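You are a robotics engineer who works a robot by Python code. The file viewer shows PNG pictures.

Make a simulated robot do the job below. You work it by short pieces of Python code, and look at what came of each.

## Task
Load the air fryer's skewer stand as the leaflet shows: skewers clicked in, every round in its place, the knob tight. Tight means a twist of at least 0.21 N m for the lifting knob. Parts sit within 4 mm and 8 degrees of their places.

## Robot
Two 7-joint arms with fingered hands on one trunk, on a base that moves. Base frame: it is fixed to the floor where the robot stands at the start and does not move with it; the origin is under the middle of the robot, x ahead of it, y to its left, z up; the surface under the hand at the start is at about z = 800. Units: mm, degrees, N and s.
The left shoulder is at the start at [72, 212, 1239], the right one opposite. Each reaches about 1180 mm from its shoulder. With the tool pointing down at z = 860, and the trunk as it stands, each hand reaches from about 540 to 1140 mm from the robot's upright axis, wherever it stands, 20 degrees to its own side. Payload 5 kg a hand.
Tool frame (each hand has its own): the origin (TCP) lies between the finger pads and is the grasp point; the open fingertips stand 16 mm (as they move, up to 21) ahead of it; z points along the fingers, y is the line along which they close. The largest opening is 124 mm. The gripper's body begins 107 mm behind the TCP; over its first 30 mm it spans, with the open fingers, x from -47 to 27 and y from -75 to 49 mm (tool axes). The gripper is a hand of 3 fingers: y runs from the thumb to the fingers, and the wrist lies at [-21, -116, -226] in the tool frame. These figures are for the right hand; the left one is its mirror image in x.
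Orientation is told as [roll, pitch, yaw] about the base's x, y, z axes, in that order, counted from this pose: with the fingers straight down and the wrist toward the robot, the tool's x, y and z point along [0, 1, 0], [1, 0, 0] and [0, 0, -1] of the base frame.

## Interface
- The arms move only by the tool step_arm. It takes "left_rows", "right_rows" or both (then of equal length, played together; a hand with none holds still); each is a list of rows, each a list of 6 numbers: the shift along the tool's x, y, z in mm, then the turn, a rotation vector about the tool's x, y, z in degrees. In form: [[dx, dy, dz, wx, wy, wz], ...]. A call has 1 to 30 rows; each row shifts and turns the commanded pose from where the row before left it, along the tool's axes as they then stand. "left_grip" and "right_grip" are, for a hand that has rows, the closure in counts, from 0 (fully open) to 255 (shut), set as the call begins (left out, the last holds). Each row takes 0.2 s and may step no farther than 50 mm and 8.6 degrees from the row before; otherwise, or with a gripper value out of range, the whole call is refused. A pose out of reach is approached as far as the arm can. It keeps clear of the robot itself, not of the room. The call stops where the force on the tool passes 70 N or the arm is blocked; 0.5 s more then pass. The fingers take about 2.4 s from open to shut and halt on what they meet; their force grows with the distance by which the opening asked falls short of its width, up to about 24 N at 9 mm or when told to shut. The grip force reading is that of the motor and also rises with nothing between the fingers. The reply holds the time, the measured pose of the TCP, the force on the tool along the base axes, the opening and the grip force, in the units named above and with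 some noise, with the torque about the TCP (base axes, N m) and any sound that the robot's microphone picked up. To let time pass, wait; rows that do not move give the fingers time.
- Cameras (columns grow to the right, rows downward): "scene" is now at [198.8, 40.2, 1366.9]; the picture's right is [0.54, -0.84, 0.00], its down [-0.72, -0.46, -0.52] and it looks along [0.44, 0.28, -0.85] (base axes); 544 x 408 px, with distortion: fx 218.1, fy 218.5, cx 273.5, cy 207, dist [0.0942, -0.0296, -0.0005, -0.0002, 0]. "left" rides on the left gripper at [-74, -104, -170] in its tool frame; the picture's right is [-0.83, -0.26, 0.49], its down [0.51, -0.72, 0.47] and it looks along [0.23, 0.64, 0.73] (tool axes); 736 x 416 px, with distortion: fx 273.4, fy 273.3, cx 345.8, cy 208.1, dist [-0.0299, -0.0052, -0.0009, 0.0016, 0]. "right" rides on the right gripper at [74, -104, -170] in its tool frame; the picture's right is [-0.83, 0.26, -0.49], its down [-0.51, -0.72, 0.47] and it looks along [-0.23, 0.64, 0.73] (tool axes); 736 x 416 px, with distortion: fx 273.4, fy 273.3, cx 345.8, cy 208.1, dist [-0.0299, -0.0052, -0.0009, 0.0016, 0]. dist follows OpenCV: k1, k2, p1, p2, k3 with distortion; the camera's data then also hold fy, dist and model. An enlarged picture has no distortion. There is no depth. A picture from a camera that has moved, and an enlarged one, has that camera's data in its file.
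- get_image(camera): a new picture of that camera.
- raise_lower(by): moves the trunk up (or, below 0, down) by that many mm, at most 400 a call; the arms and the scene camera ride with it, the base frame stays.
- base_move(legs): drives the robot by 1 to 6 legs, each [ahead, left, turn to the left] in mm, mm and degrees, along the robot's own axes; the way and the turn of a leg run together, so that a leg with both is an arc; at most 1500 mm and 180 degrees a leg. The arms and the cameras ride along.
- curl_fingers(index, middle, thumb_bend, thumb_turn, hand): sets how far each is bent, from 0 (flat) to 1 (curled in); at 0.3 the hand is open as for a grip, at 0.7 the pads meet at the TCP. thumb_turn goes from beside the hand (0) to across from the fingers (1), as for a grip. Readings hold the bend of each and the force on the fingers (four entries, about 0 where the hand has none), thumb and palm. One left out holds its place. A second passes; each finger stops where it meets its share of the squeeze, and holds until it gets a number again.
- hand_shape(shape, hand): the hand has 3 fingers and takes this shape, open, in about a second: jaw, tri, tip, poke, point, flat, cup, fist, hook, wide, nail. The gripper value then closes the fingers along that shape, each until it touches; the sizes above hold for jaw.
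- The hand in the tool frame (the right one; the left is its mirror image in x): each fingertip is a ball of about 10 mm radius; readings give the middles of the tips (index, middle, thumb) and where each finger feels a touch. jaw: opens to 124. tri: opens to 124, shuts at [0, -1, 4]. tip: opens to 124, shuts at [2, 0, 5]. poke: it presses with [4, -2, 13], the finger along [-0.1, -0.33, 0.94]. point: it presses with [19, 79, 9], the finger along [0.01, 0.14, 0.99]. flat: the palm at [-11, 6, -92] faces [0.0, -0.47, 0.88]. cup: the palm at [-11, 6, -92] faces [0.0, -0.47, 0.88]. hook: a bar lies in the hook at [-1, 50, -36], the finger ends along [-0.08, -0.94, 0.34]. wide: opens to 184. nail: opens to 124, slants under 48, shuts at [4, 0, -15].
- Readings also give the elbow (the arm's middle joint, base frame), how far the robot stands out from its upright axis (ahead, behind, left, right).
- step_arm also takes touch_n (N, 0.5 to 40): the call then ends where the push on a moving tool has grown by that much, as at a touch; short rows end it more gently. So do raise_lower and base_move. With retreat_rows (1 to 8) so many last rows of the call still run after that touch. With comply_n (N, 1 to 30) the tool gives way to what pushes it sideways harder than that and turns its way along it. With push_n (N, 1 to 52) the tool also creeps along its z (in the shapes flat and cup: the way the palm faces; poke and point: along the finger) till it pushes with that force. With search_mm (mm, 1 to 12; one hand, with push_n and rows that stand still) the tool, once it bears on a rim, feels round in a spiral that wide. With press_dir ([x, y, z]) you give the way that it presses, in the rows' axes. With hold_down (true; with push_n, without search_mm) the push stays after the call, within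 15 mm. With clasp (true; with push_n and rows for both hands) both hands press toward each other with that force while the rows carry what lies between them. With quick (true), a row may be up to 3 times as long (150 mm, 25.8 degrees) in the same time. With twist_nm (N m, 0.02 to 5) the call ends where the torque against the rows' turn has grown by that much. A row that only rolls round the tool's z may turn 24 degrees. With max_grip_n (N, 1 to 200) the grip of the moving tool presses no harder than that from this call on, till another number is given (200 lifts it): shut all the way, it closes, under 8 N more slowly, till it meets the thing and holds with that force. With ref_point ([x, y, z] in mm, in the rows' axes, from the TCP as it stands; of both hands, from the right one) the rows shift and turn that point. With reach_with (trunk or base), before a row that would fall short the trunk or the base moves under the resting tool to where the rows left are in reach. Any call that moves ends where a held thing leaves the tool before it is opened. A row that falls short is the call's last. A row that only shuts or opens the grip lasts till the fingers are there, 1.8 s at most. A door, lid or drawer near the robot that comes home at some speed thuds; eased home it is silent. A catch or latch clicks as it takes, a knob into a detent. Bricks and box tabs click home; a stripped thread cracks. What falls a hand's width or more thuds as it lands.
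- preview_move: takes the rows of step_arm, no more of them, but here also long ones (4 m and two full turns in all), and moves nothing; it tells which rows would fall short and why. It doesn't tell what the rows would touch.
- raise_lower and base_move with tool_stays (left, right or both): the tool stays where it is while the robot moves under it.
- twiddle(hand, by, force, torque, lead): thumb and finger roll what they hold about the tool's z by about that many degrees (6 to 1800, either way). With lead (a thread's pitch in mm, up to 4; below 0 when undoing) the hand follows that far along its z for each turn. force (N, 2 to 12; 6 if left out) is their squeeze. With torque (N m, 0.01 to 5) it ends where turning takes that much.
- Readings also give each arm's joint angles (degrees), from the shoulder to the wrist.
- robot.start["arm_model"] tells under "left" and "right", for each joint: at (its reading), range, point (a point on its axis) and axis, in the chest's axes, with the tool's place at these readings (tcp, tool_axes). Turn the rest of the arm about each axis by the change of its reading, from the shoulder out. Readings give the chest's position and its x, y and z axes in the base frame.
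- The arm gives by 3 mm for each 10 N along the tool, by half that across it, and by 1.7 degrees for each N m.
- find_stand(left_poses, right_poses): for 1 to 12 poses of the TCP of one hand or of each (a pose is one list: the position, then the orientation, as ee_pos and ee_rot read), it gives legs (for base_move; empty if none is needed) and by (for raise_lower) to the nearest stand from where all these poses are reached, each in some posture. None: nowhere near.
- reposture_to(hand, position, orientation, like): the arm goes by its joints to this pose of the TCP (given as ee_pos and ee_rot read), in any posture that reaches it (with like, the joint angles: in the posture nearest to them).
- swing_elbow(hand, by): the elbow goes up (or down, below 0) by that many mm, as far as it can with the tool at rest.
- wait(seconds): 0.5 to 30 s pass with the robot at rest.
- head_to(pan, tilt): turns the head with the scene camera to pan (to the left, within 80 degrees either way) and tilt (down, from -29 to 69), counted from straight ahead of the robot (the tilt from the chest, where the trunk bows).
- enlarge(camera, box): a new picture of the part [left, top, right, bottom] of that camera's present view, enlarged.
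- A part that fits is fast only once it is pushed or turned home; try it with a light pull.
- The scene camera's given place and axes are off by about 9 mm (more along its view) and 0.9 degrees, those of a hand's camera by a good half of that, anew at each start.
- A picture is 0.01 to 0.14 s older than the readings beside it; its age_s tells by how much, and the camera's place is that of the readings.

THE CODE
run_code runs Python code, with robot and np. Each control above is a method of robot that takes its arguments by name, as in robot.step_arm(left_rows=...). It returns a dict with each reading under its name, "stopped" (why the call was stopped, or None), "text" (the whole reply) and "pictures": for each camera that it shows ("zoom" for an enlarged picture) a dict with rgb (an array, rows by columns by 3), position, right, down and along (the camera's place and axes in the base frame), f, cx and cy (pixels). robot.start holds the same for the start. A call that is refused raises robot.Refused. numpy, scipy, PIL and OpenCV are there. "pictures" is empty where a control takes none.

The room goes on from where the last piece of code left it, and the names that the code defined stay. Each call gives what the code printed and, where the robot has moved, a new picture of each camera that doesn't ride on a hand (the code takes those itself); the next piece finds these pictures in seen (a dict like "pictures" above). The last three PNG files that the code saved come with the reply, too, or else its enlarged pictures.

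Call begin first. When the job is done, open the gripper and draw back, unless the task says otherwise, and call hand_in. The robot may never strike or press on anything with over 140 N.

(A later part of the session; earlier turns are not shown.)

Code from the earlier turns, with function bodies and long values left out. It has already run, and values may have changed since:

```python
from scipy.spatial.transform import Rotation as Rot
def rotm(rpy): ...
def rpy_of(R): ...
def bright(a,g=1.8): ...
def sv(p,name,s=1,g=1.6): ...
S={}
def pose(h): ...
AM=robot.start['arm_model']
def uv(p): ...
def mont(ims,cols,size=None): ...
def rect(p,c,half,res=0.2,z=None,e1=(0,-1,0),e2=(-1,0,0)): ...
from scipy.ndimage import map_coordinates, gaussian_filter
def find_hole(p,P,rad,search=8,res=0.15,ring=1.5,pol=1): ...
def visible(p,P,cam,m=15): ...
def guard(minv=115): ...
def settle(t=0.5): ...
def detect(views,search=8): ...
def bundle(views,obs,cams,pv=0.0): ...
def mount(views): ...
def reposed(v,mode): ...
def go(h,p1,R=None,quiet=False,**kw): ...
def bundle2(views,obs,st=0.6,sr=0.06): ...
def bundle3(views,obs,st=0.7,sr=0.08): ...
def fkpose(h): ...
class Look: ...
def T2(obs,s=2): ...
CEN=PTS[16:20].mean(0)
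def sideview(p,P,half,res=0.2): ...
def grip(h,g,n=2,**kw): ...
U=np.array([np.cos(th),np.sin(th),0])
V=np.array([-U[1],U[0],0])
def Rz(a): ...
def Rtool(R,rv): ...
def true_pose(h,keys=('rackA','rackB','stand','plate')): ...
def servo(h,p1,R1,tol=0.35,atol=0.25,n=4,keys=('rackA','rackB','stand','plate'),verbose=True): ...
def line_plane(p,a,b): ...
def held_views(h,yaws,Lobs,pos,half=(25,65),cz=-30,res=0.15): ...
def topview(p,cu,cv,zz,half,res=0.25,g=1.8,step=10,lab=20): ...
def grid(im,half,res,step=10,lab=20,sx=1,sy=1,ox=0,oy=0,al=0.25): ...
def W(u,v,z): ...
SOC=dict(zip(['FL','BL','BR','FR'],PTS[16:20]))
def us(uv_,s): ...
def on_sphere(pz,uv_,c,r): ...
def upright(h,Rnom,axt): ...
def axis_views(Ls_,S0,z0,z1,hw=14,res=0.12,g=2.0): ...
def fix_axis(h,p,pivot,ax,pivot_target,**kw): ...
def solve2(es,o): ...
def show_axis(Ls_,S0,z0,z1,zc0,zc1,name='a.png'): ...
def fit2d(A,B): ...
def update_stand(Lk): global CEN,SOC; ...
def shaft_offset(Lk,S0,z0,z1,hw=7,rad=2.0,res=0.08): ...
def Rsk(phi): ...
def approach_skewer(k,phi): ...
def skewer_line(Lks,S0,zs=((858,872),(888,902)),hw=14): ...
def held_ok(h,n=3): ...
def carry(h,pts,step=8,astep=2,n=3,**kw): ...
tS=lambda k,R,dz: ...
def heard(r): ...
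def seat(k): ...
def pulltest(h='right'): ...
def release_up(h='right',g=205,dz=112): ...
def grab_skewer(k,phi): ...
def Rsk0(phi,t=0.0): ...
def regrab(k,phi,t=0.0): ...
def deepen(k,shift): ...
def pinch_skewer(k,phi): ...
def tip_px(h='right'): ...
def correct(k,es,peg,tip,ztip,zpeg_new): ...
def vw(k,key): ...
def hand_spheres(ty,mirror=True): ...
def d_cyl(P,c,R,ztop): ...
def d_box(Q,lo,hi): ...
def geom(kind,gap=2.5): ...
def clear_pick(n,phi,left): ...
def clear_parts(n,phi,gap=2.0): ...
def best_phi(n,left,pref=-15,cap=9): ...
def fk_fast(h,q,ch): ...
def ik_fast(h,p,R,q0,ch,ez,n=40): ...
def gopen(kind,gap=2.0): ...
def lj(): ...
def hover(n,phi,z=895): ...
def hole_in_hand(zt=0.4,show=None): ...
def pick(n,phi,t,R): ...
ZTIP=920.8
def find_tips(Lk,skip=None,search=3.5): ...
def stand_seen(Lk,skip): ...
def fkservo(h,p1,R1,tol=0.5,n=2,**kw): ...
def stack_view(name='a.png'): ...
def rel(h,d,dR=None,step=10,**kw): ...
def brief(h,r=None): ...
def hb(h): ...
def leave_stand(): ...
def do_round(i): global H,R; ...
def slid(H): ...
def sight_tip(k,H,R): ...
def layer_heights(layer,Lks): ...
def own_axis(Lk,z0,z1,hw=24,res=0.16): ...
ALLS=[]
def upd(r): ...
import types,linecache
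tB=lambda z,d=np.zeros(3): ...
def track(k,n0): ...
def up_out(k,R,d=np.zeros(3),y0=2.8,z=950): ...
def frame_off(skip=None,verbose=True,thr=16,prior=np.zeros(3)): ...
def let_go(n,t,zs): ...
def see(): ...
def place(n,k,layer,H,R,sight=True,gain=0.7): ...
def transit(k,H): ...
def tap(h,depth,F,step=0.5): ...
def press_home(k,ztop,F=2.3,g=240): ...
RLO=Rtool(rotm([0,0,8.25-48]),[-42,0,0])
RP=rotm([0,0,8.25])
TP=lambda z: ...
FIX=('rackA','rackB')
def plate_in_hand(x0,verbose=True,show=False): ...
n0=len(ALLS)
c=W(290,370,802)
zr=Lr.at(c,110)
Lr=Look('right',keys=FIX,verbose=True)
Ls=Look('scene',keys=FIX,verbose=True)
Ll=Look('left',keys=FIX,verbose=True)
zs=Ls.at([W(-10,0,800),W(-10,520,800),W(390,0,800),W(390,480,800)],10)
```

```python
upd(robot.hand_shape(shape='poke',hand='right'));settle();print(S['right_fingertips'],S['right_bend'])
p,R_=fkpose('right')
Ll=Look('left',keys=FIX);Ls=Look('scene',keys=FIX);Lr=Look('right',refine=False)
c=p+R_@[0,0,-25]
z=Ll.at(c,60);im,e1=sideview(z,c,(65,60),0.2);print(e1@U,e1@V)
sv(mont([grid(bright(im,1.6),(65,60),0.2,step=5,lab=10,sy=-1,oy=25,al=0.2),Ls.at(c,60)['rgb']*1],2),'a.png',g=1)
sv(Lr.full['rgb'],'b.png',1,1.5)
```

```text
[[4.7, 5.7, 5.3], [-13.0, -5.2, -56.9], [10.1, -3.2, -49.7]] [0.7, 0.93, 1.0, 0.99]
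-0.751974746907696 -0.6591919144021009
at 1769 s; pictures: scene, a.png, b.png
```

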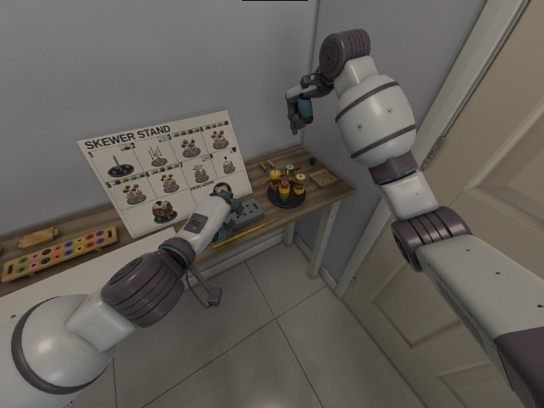

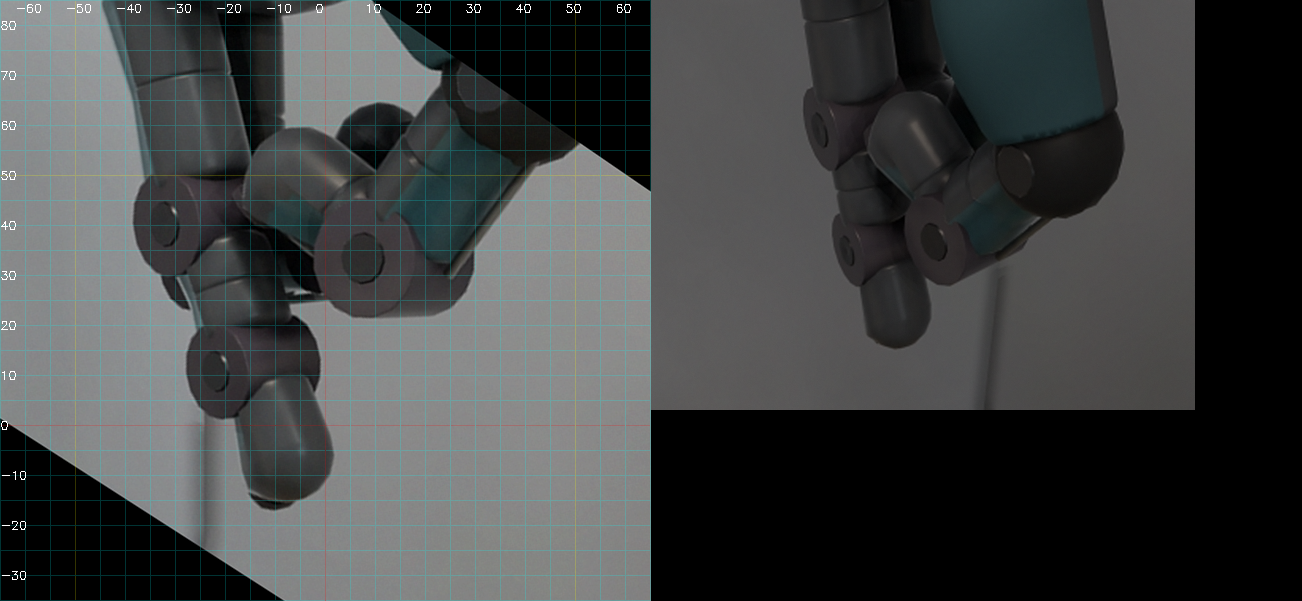

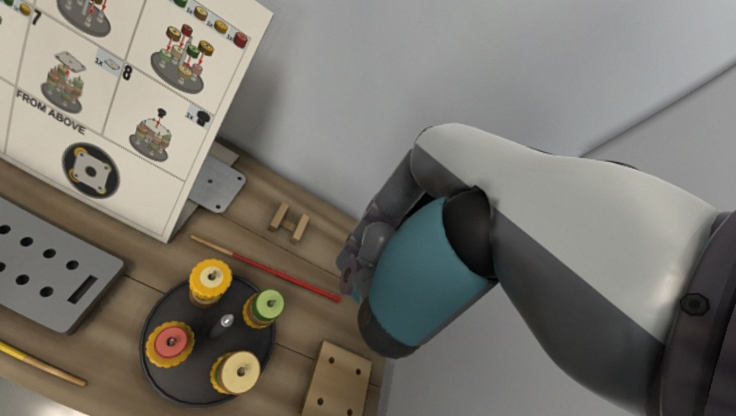

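```python
def Rw(axis,deg): return Rot.from_rotvec(np.array(axis)*deg,degrees=True).as_matrix()
RK=Rw(U,12)@RP;print(RK[:,2]@V)
TIP=np.array([4.7,5.7,5.3])
def tk(u,v,z,R=None): return W(u,v,z)-(RK if R is None else R)@TIP
print(W(0,0,800))
n0=len(ALLS)
go('right',tk(290,300,985),RK,step=20,quiet=True);guard(140)
r=go('right',tk(297,325,880),RK,step=12,quiet=True,touch_n=5)
r=go('right',tk(297,347,832),RK,step=4,quiet=True,touch_n=3);settle()
print(uv(S['right_elbow']),uv(fkpose('right')[0]+fkpose('right')[1]@TIP))
Lr=Look('right',refine=False);Ll=Look('left',keys=FIX);Ls=Look('scene',keys=FIX)
c=W(290,340,830)
sv(mont([Lr.full['rgb'],Ll.at(c,170)['rgb'],Ls.at(c,170)['rgb']],2),'b.png',1,1.6)
```

```text
0.2079116908177593
[ 438.2 -241.6  800. ]
[-258.76  303.98  187.2 ] [297.42 346.93  34.27]
at 1780 s; pictures: scene, b.png
```

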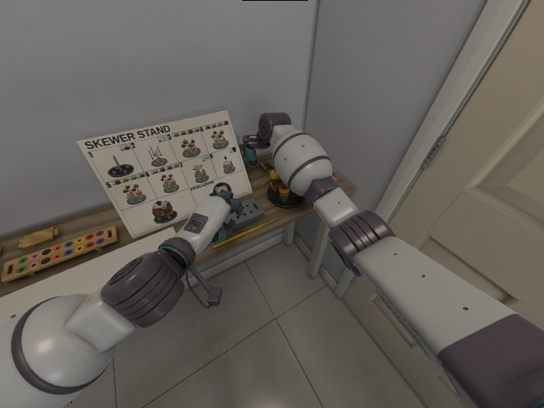

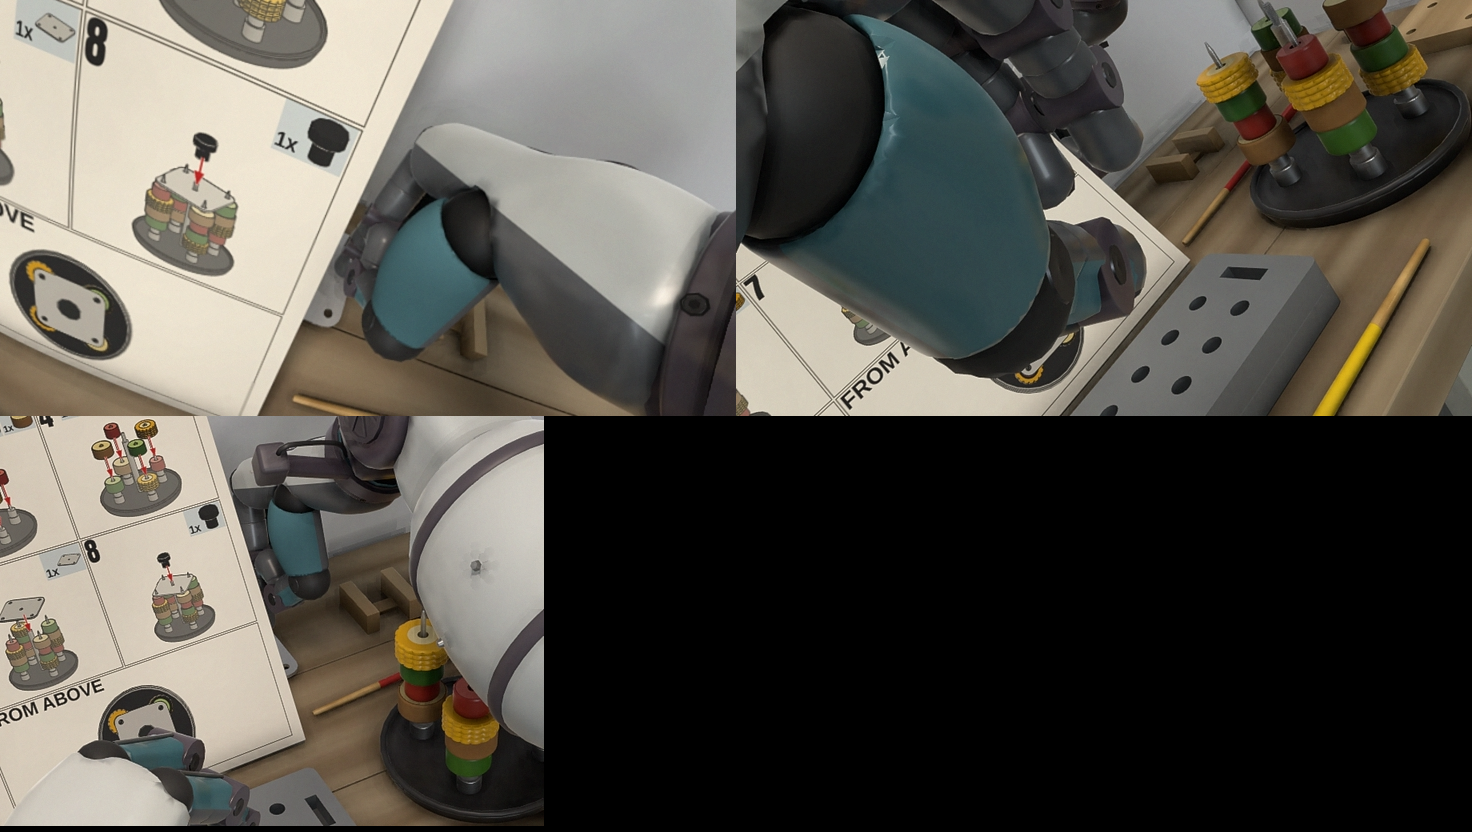

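```python
def tipnow(): 
    p,R_=fkpose('right');return uv(p+R_@TIP)
def drag(d,F=3,step=1.5,h='right'):
    p0,Ra=pose(h);d=np.array(d,float);n=min(30,max(1,int(np.ceil(np.linalg.norm(d)/step))))
    row=list(Ra.T@(d/n))+[0,0,0]
    r=upd(robot.step_arm(**{h+'_rows':[row]*n},push_n=F,press_dir=list(Ra.T@np.array([0,0,-1.]))))
    print('  drag',tipnow().round(1),'F',r[h+'_wrist_force'],r[h+'_finger forces'][0],r.get(h+'_touch'),r['stopped'] or '');return r
i0=Lr.at(W(280,345,803),45)['rgb']
r=rel('right',[0,0,-22],step=1,touch_n=2);settle();print(tipnow(),S['last'].get('right_mean force'));hb('right')
i1=Look('right',refine=False).at(W(280,345,803),45)['rgb']
r=drag(-V*12);settle();print(S['last'].get('right_mean force'))
Lr=Look('right',refine=False);i2=Lr.at(W(280,345,803),45)['rgb'];Ls=Look('scene',keys=FIX)
sv(mont([i0,i1,i2,Ls.at(W(280,345,803),70)['rgb']],2),'b.png',1,1.8)
```

```text
right t 1784.9 [678.8, 136.8, 817.1] [11.9, 0.1, 8.4] F [-0.5, -0.7, -0.2] stop stopped in row 21 (right hand): the force on the tool changed by as mu 
[297.3  346.72  14.44] [0.28, 0.0, 0.23]
  w 0.2 ff 0.0 f [0.6, 0.0, 0.1] touch [[8.5, 4.1, 15.2], None, None]
  drag [296.8 333.3  13.6] F [-0.3, 0.0, 3.6] 3.3 [[6.5, 7.8, 15.2], None, None] 
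[0.59, 0.19, 2.99]
at 1788 s; pictures: scene, b.png
```

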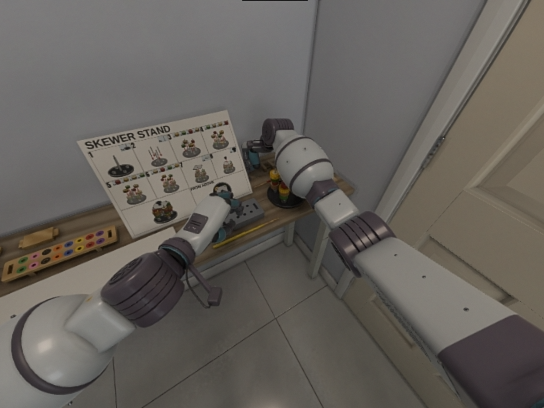

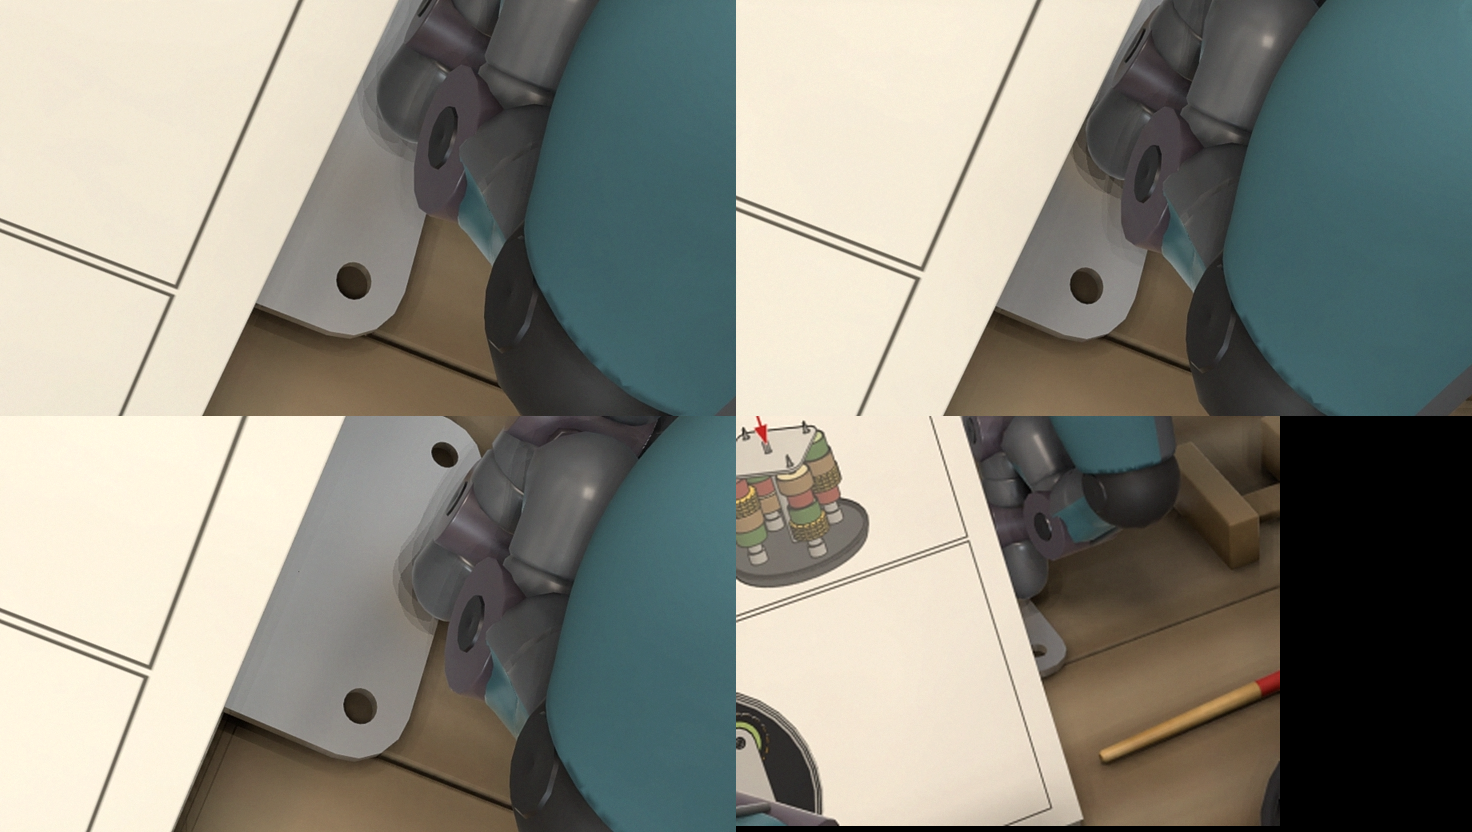

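```python
rel('right',[0,0,8],step=2,quiet=True);settle()
Lr=Look('right',refine=False);z=Lr.at(W(265,344,805),14);X,r_,q,w=find_hole(z,W(264.6,343.5,805.5),3.5,6);print(uv(X),r_,q)
NAIL=np.array([7.3,6.8,16.5])
def nailnow():
    p,R_=fkpose('right');return p+R_@NAIL
rel('right',np.r_[X[:2],812]-nailnow(),step=5,quiet=True);settle()
rel('right',np.r_[(X[:2]-nailnow()[:2])*0.7,-3],step=1.5,quiet=True)
r=rel('right',[0,0,-12],step=0.7,touch_n=2);settle();print(uv(nailnow()),S['last'].get('right_mean force'));hb('right')
i1=Look('right',refine=False).at(W(275,345,803),35)['rgb'];j1=Look('scene',keys=FIX).at(W(275,345,803),35)['rgb']
r=drag(-V*8,F=3,step=1);settle();print(S['last'].get('right_mean force'),uv(nailnow()))
Lr=Look('right',refine=False);i2=Lr.at(W(275,345,803),35)['rgb'];Ls=Look('scene',keys=FIX)
sv(mont([i1,j1,i2,Ls.at(W(275,345,803),35)['rgb']],2),'b.png',1,1.8)
```

```text
[263.59 343.15   7.  ] 3.5272998313408386 1.0
  right t 1796.1 [643.1, 123.3, 815.3] [11.9, 0.1, 8.4] F [0.6, 0.0, -0.3] stop stopped in row 14 (right hand): the force on the tool changed by as mu 
[263.06 343.38   3.52] [-0.04, 0.26, 0.64]
  w 0.2 ff 0.1 f [1.0, 0.1, 0.0] touch [[3.9, 5.3, 15.6], None, None]
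  drag [261.8 330.8  13.4] F [1.5, -0.2, 3.3] 3.1 [[6.2, 6.2, 15.0], None, None] 
[0.33, 0.27, 3.23] [262.89 335.63   3.02]
at 1799 s; pictures: scene, b.png
```

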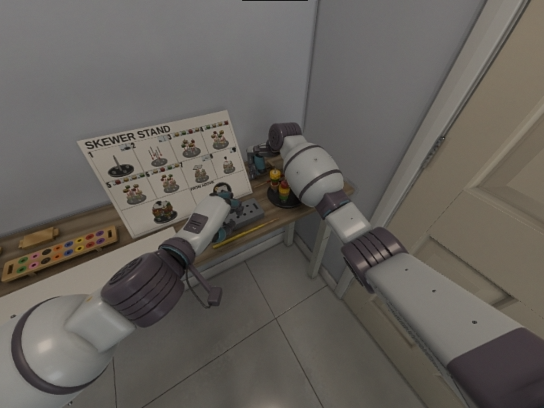

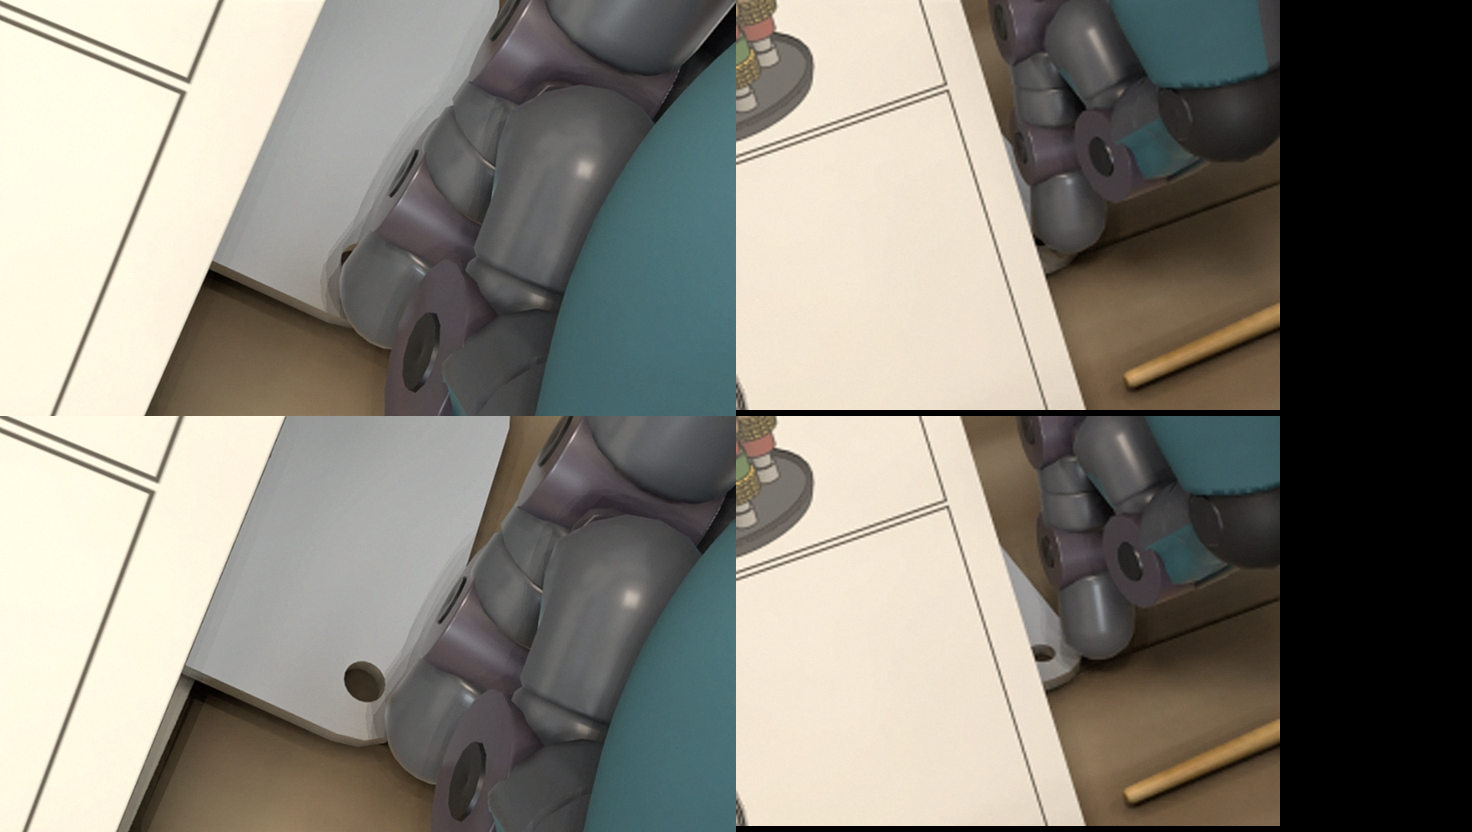

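```python
rel('right',[0,0,12],step=3,quiet=True)
go('right',tk(295,300,900),RK,step=10,quiet=True);go('right',W(280,230,990),RP,step=15,quiet=True)
upd(robot.hand_shape(shape='nail',hand='right'))
grip('right',215,max_grip_n=200);settle();print(S['right_grip_width'],S['right_fingertips'],S['right_bend'])
go('right',W(250,90,990),rotm([0,0,8.25-10]),step=15,quiet=True);guard(130);settle();print(uv(S['right_elbow']))
Lr=Look('right',keys=FIX,verbose=True);Ls=Look('scene',keys=FIX,verbose=True)
zr=Lr.at([W(205,350,803),W(225,105,803)],20);zs=Ls.at([W(205,350,803),W(225,30,803)],20)
sv(np.vstack([topview(zr,220,200,804,(175,45),0.27,g=1.6,step=10,lab=20),topview(zs,220,200,804,(175,45),0.27,g=1.6,step=10,lab=20)]),'a.png',g=1)
sv(Lr.full['rgb'],'b.png',1.3,1.5)
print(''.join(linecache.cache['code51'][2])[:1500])
```

```text
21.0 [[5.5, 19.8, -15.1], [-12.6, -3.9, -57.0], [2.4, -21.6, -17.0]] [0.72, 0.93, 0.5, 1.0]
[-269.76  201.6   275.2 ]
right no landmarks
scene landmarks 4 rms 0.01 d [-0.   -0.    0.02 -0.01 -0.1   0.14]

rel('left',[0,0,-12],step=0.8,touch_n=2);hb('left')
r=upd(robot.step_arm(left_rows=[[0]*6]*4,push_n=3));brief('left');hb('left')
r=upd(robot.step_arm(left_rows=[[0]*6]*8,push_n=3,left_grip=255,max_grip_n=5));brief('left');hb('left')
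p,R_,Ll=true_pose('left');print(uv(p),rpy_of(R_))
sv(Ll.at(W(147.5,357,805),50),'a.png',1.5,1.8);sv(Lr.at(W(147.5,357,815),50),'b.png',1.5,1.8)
at 1813 s; pictures: scene, a.png, b.png
```

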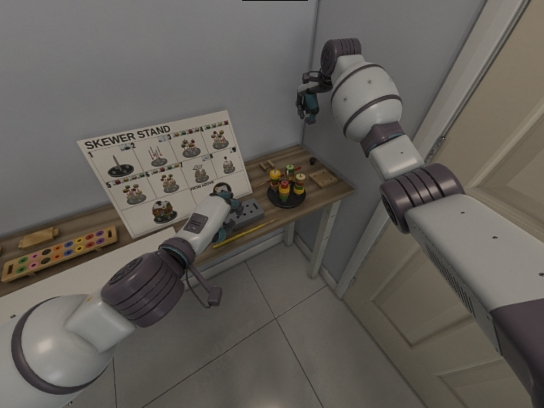

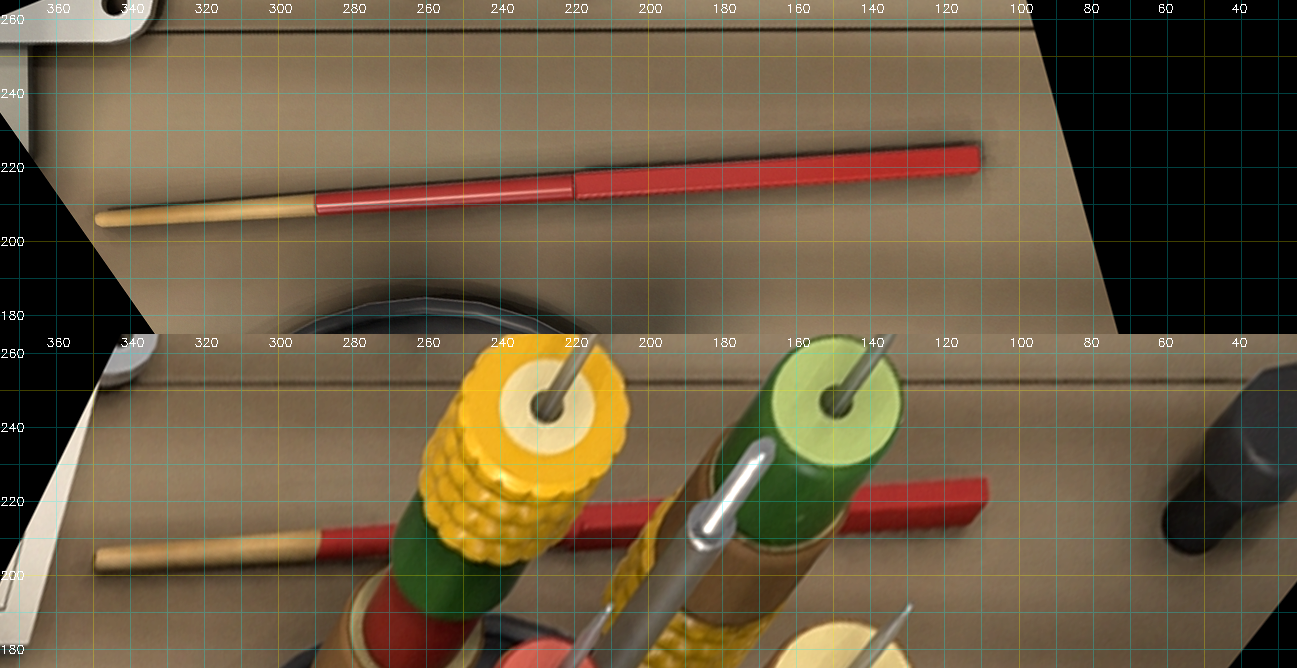

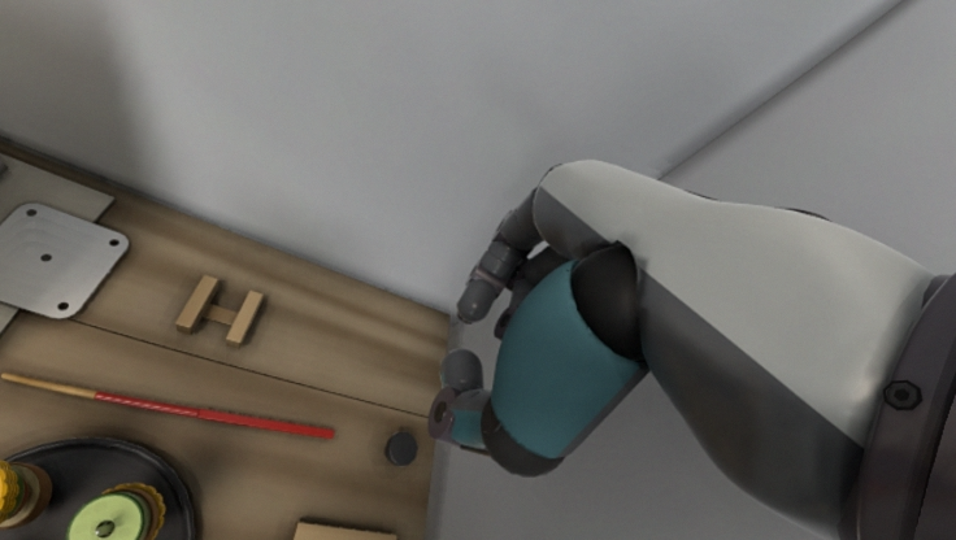

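```python
n0=len(ALLS)
RED0=np.array([[222,110.5],[205.5,349.5]]);YEL0=None
NP=np.array([4.2,-1.0,-15.7]);RN=rotm([0,0,8.25+4])
tn=lambda u,v,z,R=RN:W(u,v,z)-R@NP
go('right',tn(225,172,980),RN,step=15,quiet=True);guard(130)
r=go('right',tn(218,175,840),RN,step=10,quiet=True,touch_n=4);settle()
p,R_=fkpose('right');print(uv(p+R_@NP),uv(S['right_elbow']))
r=rel('right',tn(218,175,820)-p,step=3,touch_n=2.5,quiet=True);settle()
Lr=Look('right',refine=False);Ls=Look('scene',keys=FIX);Ll=Look('left',keys=FIX)
c=W(218,175,815)
sv(mont([Lr.at(c,50)['rgb'],Ls.at(W(180,190,860),110)['rgb'],Ll.at(W(180,190,860),110)['rgb']],2),'b.png',1,1.6)
```

```text
[217.06 174.44  43.45] [-322.2   222.54  171.1 ]
at 1824 s; pictures: scene, b.png
```

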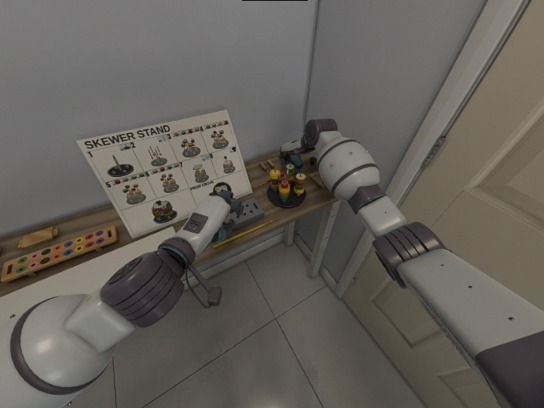

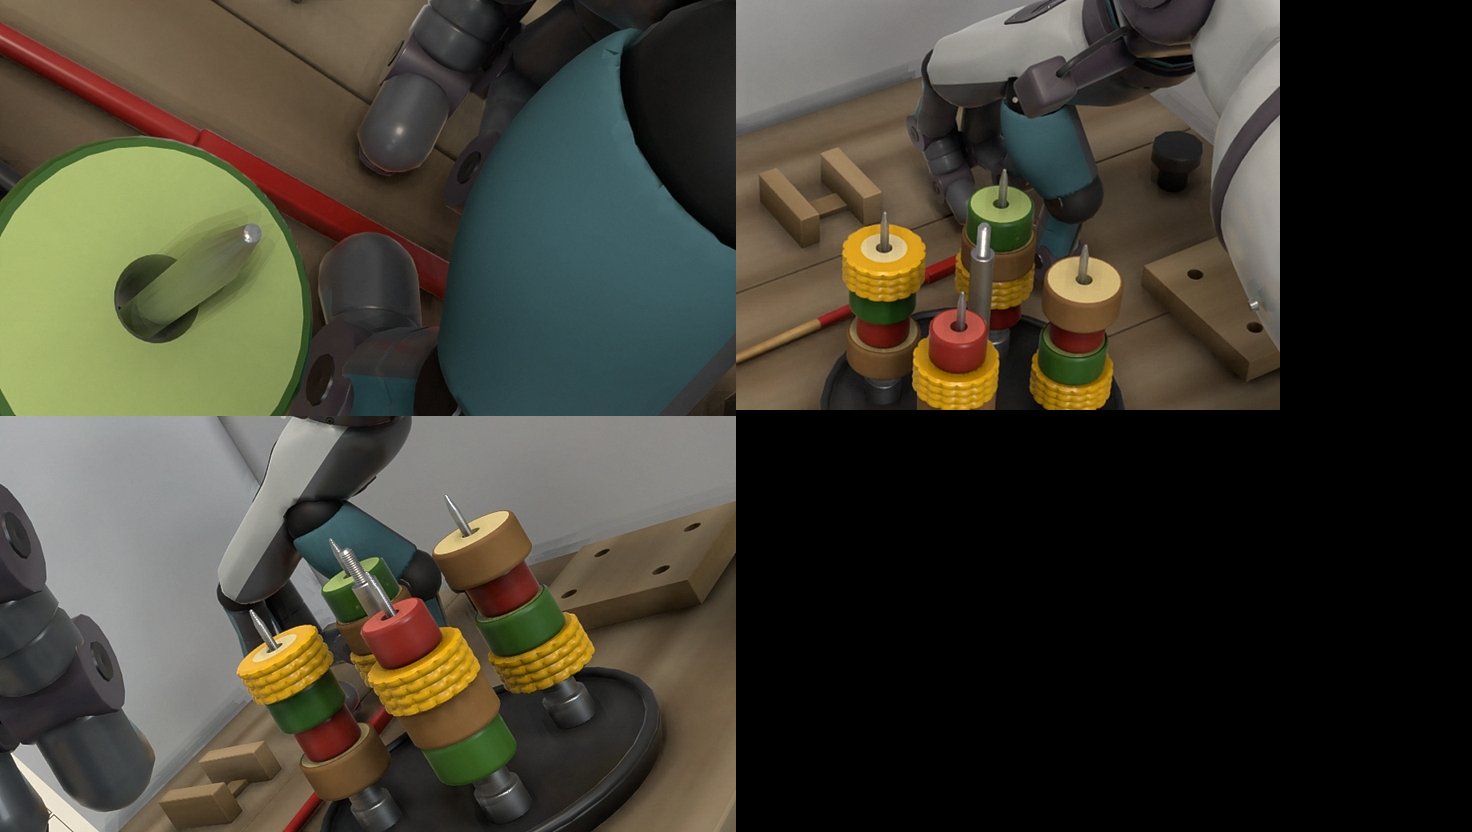

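```python
r=rel('right',[0,0,-13],step=0.8,touch_n=2);hb('right');p,R_=fkpose('right');print(uv(p+R_@NP))
r=upd(robot.step_arm(right_rows=[[0]*6]*3,push_n=2.5));hb('right')
r=upd(robot.step_arm(right_rows=[[0]*6]*8,push_n=2.5,right_grip=255,max_grip_n=5));brief('right');hb('right');print(S['right_fingertips'])
rel('right',[0,0,2.5],step=0.8,quiet=True);settle();hb('right');print(S['last'].get('right_mean force'),ALLS[n0:])
Lr=Look('right',refine=False);Ls=Look('scene',keys=FIX)
zs=Ls.at([W(205,350,803),W(225,30,803)],20)
sv(topview(zs,220,200,804,(175,45),0.27,g=1.6,step=10,lab=20),'a.png',g=1);sv(Lr.at(W(218,175,805),60)['rgb'],'b.png',1,1.6)
```

```text
right t 1827.0 [632.0, -40.5, 795.8] [0.5, -0.1, 12.3] F [0.8, -0.3, 1.8] stop stopped in row 15 (right hand): the force on the tool changed by as mu 
  w 20.0 ff 0.0 f [1.5, 0.1, 0.1] touch [[10.5, 13.5, -4.2], None, None]
[218.41 174.07  12.26]
  w 19.9 ff 0.1 f [2.2, 0.1, 0.1] touch [[9.5, 14.3, -4.4], None, None]
  right t 1830.5 [630.3, -40.3, 793.9] [0.5, -0.1, 12.3] F [1.1, -0.3, 3.0] stop  
  w 2.8 ff 5.1 f [5.2, 0.0, 3.5] touch [[5.5, 3.0, -8.7], None, [3.2, -4.8, -12.6]]
[[5.9, 9.6, -15.7], [-13.7, -3.8, -68.8], [3.0, -12.9, -16.8]]
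  w 2.3 ff 4.4 f [3.0, 0.0, 3.0] touch [[3.0, 2.3, -9.1], None, [0.6, -5.5, -9.4]]
[0.01, -0.38, -0.16] []
at 1832 s; pictures: scene, a.png, b.png
```

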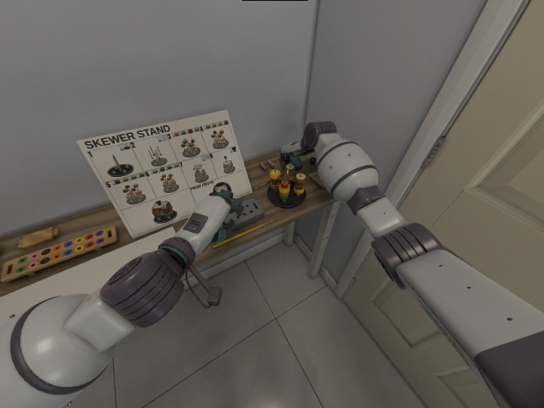

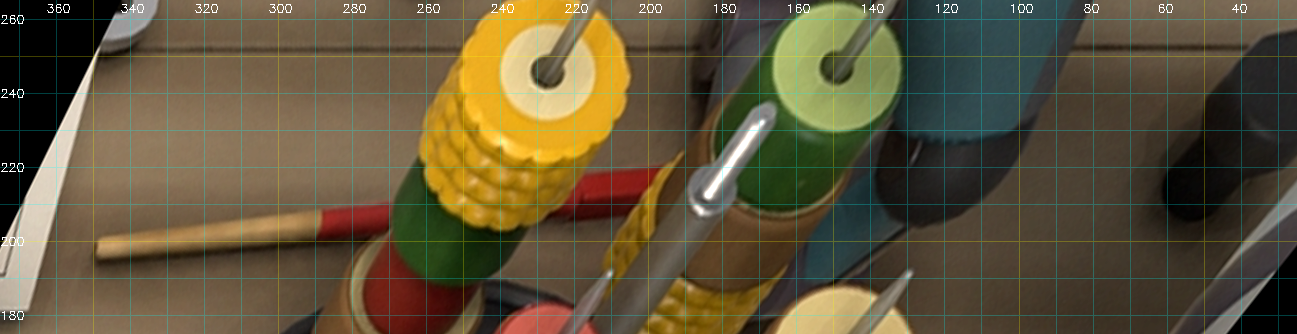

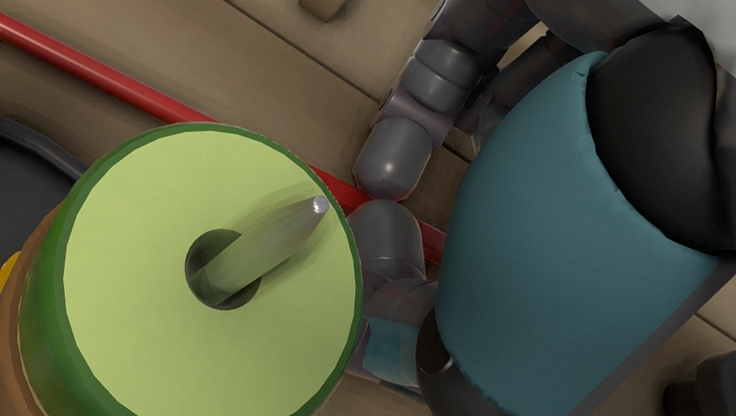

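```python
r=rel('right',U*14-V*17+[0,0,0.5],step=2.5,touch_n=4,quiet=True);hb('right')
r=rel('right',U*6-V*60,step=3,touch_n=4,quiet=True);settle();hb('right');print(uv(S['right_elbow']),S['last'].get('right_mean force'))
Lr=Look('right',refine=False);Ls=Look('scene',keys=FIX)
zs=Ls.at([W(205,350,803),W(225,30,803)],20)
sv(topview(zs,220,200,804,(175,45),0.27,g=1.6,step=10,lab=20),'a.png',g=1);sv(Lr.full['rgb'],'b.png',1.3,1.6)
```

```text
w 2.0 ff 5.1 f [4.0, 0.0, 4.1] touch [[1.9, 1.8, -6.7], None, [2.3, -4.7, -9.7]]
  w 2.0 ff 5.2 f [4.0, 0.1, 4.4] touch [[1.7, 1.6, -7.3], None, [2.8, -4.9, -10.1]]
[-286.92  219.85  218.6 ] [-0.3, -0.37, -0.17]
at 1840 s; pictures: scene, a.png, b.png
```

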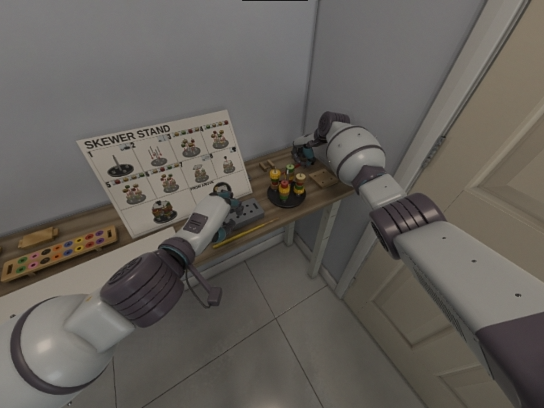

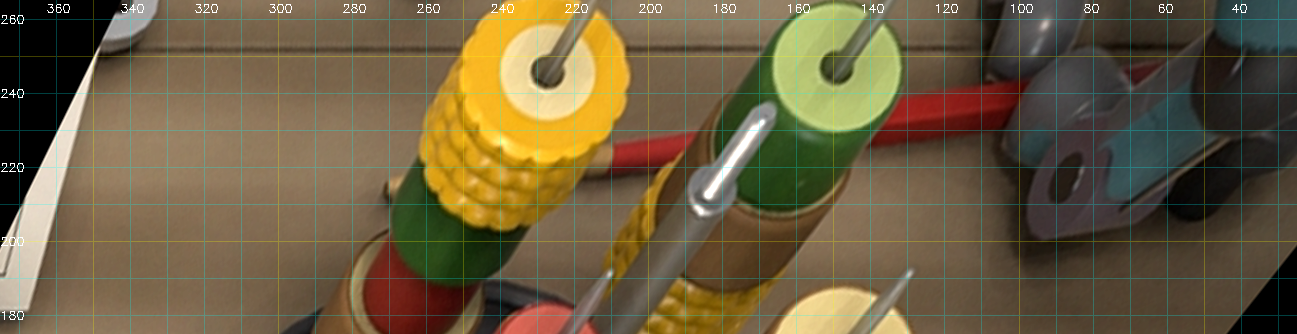

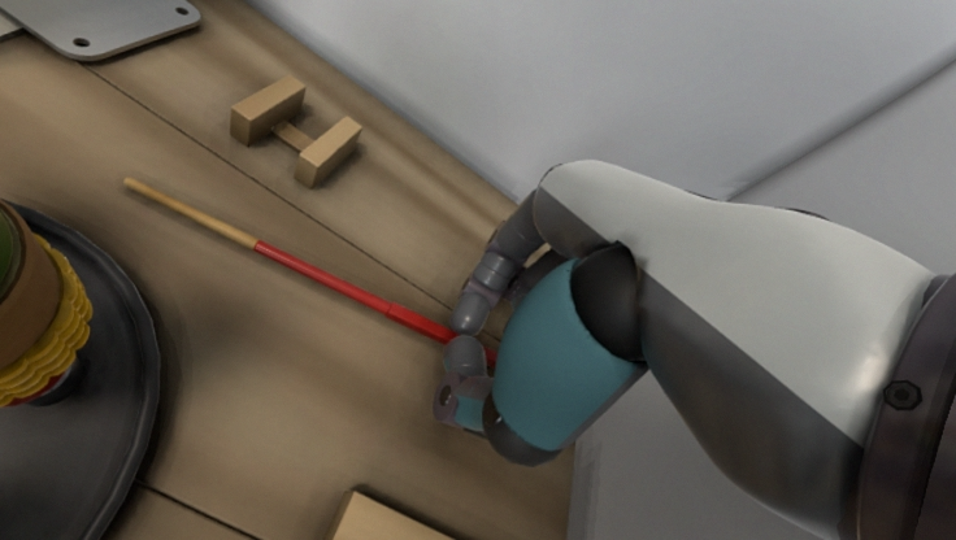

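```python
rel('right',[0,0,-1.5],step=0.7,touch_n=2,quiet=True);grip('right',218,max_grip_n=200);settle();hb('right')
p,R_=fkpose('right');REDGRIP=uv(p+R_@NP);print(REDGRIP)
rel('right',[0,0,30],step=4,quiet=True);rel('right',V*20+[0,0,150],step=15,quiet=True)
go('right',W(150,130,1040),rotm([0,0,8.25-5]),step=15,quiet=True);guard(150)
upd(robot.hand_shape(shape='tip',hand='left'));grip('left',175,max_grip_n=200)
RS=Rw(U,-12)@rotm([0,0,8.25]);print(RS[:,2]@V)
r=go('left',W(40,430,960),RS,step=15,astep=5,quiet=True);settle();lj();print(S['left_fingertips'],S['left_grip_width'])
ft=np.array(S['left_fingertips']);PM=(ft[0]+ft[2])/2;ty=abs(ft[0][1]-ft[2][1])/2;print(PM,ty)
Lr=Look('right',keys=FIX,verbose=True);T=find_tips(Lr);print({m:(uv(T[m][0])[:2].round(1).tolist(),round(float(T[m][1]))) for m in T})
sv(topview(Lr.full,150,240,801,(200,150),0.45,g=1.6,step=10,lab=50),'a.png',g=1)
```

```text
w 19.3 ff 0.1 f [1.7, 0.0, 0.1] touch [[10.1, 12.8, -5.0], None, None]
[238.27  95.99  12.59]
-0.2079116908177593
  joints [63.9, 13.5, -35.4, 120.2, 5.6, -115.0, 65.6] elbow [-123.  819.   80.]
[[-0.7, 28.5, 5.0], [12.4, -3.8, -57.2], [-0.1, -29.4, 2.6]] 40.8
[-0.4  -0.45  3.8 ] 28.95
right no landmarks
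{'FL': ([74.9, 288.2], 47), 'BL': ([139.6, 288.5], 24), 'BR': ([139.7, 223.7], 28), 'FR': ([75.0, 223.5], 34)}
at 1856 s; pictures: scene, a.png
```

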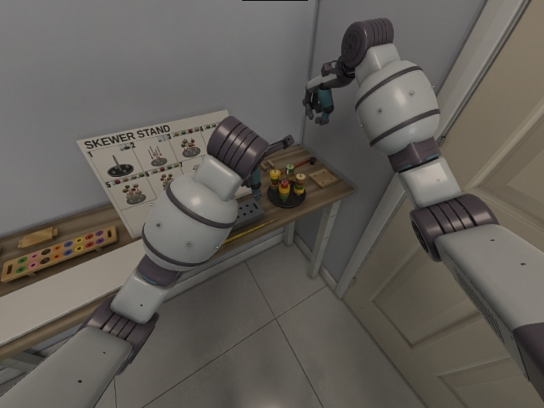

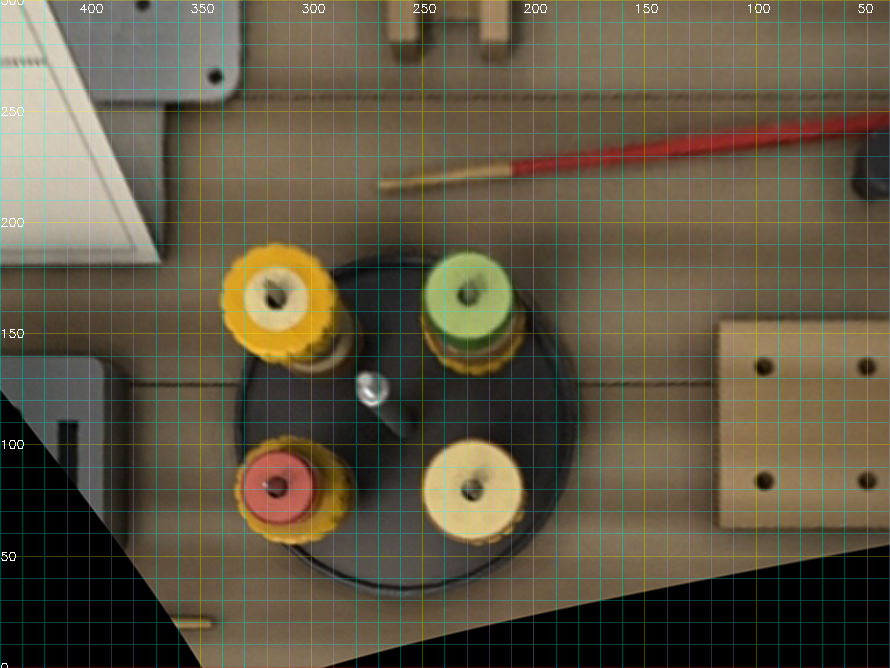

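```python
upd(robot.swing_elbow(hand='left',by=220));lj()
ts=lambda u,v,z:W(u,v,z)-RS@PM
r=go('left',ts(107,375,960),RS,step=15,quiet=True);lj()
r=go('left',ts(107,352,850),RS,step=8,quiet=True,touch_n=3);settle();lj()
p,R_=fkpose('left');print(uv(p+R_@PM),rpy_of(R_),rpy_of(RS))
r=rel('left',ts(107,348,813.5)-p,step=3,touch_n=2.5,quiet=True);settle();hb('left')
p,R_=fkpose('left');print(uv(p+R_@PM))
Lr=Look('right',refine=False);Ll=Look('left',refine=False);Ls=Look('scene',refine=False)
c=W(107,300,850)
sv(mont([Lr.at(c,110)['rgb'],Ll.full['rgb'],Ls.at(c,130)['rgb']],2),'b.png',1,1.6)
```

```text
joints [96.9, 35.1, -75.0, 120.1, 38.0, -99.6, 103.9] elbow [ 19. 923. 303.]
  joints [98.7, 30.2, -74.1, 106.6, 38.0, -94.0, 97.5] elbow [ 21. 881. 314.]
  joints [92.0, 27.2, -78.8, 100.8, 29.6, -86.4, 100.5] elbow [  5. 863. 257.]
[106.4  350.79  51.54] [-12.49  -0.16   8.23] [-12.     0.     8.25]
  w 40.8 ff 0.0 f [0.1, 0.0, 0.1] touch None
[105.42 346.89  15.39]
at 1869 s; pictures: scene, b.png
```

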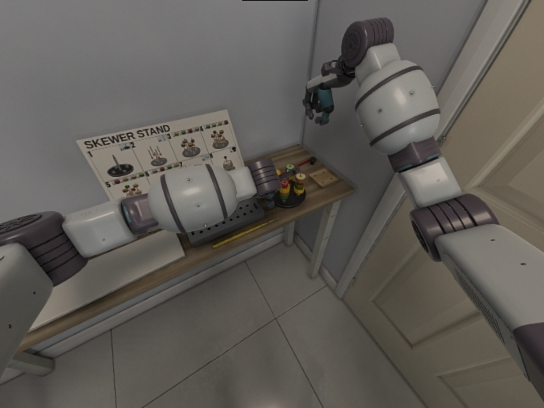

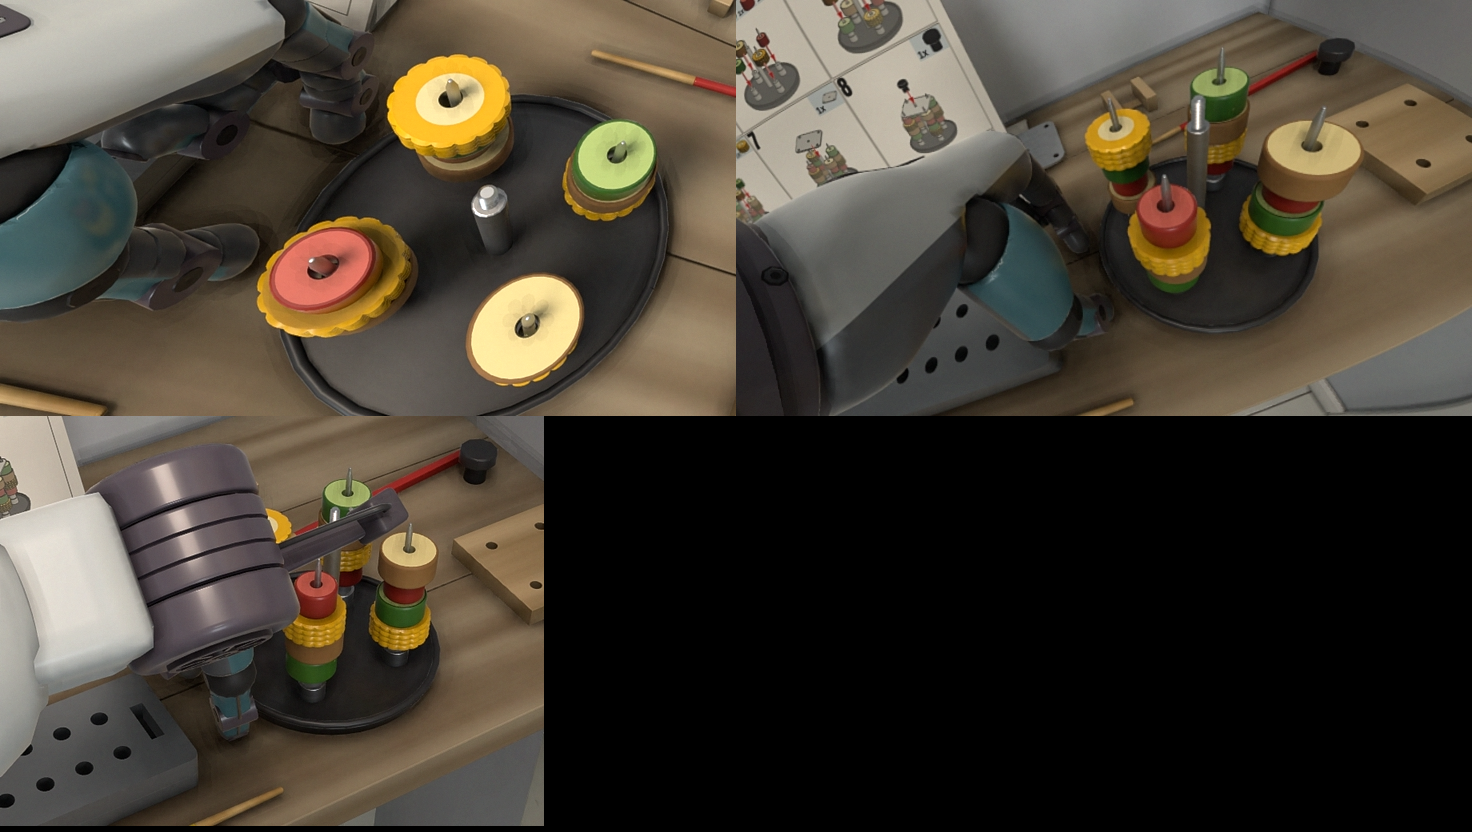

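```python
n0=len(ALLS)
r=rel('left',U*1.3-V*24+[0,0,-0.7],step=1.5,touch_n=7);settle();hb('left');print(S['last'].get('left_mean force'),ALLS[n0:])
def stand_now(Lk,guess,search=6,yaw=0):
    out={}
    for k in SOC:
        c=np.r_[guess[:2],ZTIP]+Rw([0,0,1],yaw)@np.r_[SOC0[k][:2]-CEN0[:2],0]
        if not visible(Lk.full,c,Lk.cam,12): continue
        z=Lk.at(c,search+9);res=0.1;half=search+2
        g=rect(z,c,half,res).astype(np.float32).min(2)
        dog=gaussian_filter(g,0.35/res)-gaussian_filter(g,0.9/res);m=int(2/res);sub=dog[m:-m,m:-m]
        y,x=np.unravel_index(sub.argmax(),sub.shape)
        out[k]=(c+[-((y+m)*res-half),-((x+m)*res-half),0],sub.max())
    print({m:(uv(out[m][0])[:2].round(1).tolist(),round(float(out[m][1]))) for m in out});return out
SOC0={k:np.array(v) for k,v in SOC.items()};CEN0=np.array(CEN)
Lr=Look('right',refine=False);T=stand_now(Lr,W(107,242,0))
sv(Lr.at(W(107,270,850),110)['rgb'],'b.png',1,1.6)
```

```text
left t 1872.5 [498.1, 104.9, 819.1] [-12.6, -0.2, 8.3] F [-0.5, 2.4, 3.0] stop stopped in row 13 (left hand): the force on the tool changed by as muc 
  w 40.2 ff 0.0 f [2.7, 0.0, 1.8] touch [[-5.2, 26.6, 10.2], None, [-4.3, -26.9, 11.0]]
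[-0.04, 3.35, 2.64] []
{'FL': ([74.3, 274.6], 8), 'BL': ([139.5, 277.2], 18), 'BR': ([137.2, 211.0], 11), 'FR': ([76.0, 208.2], 13)}
at 1873 s; pictures: scene, b.png
```

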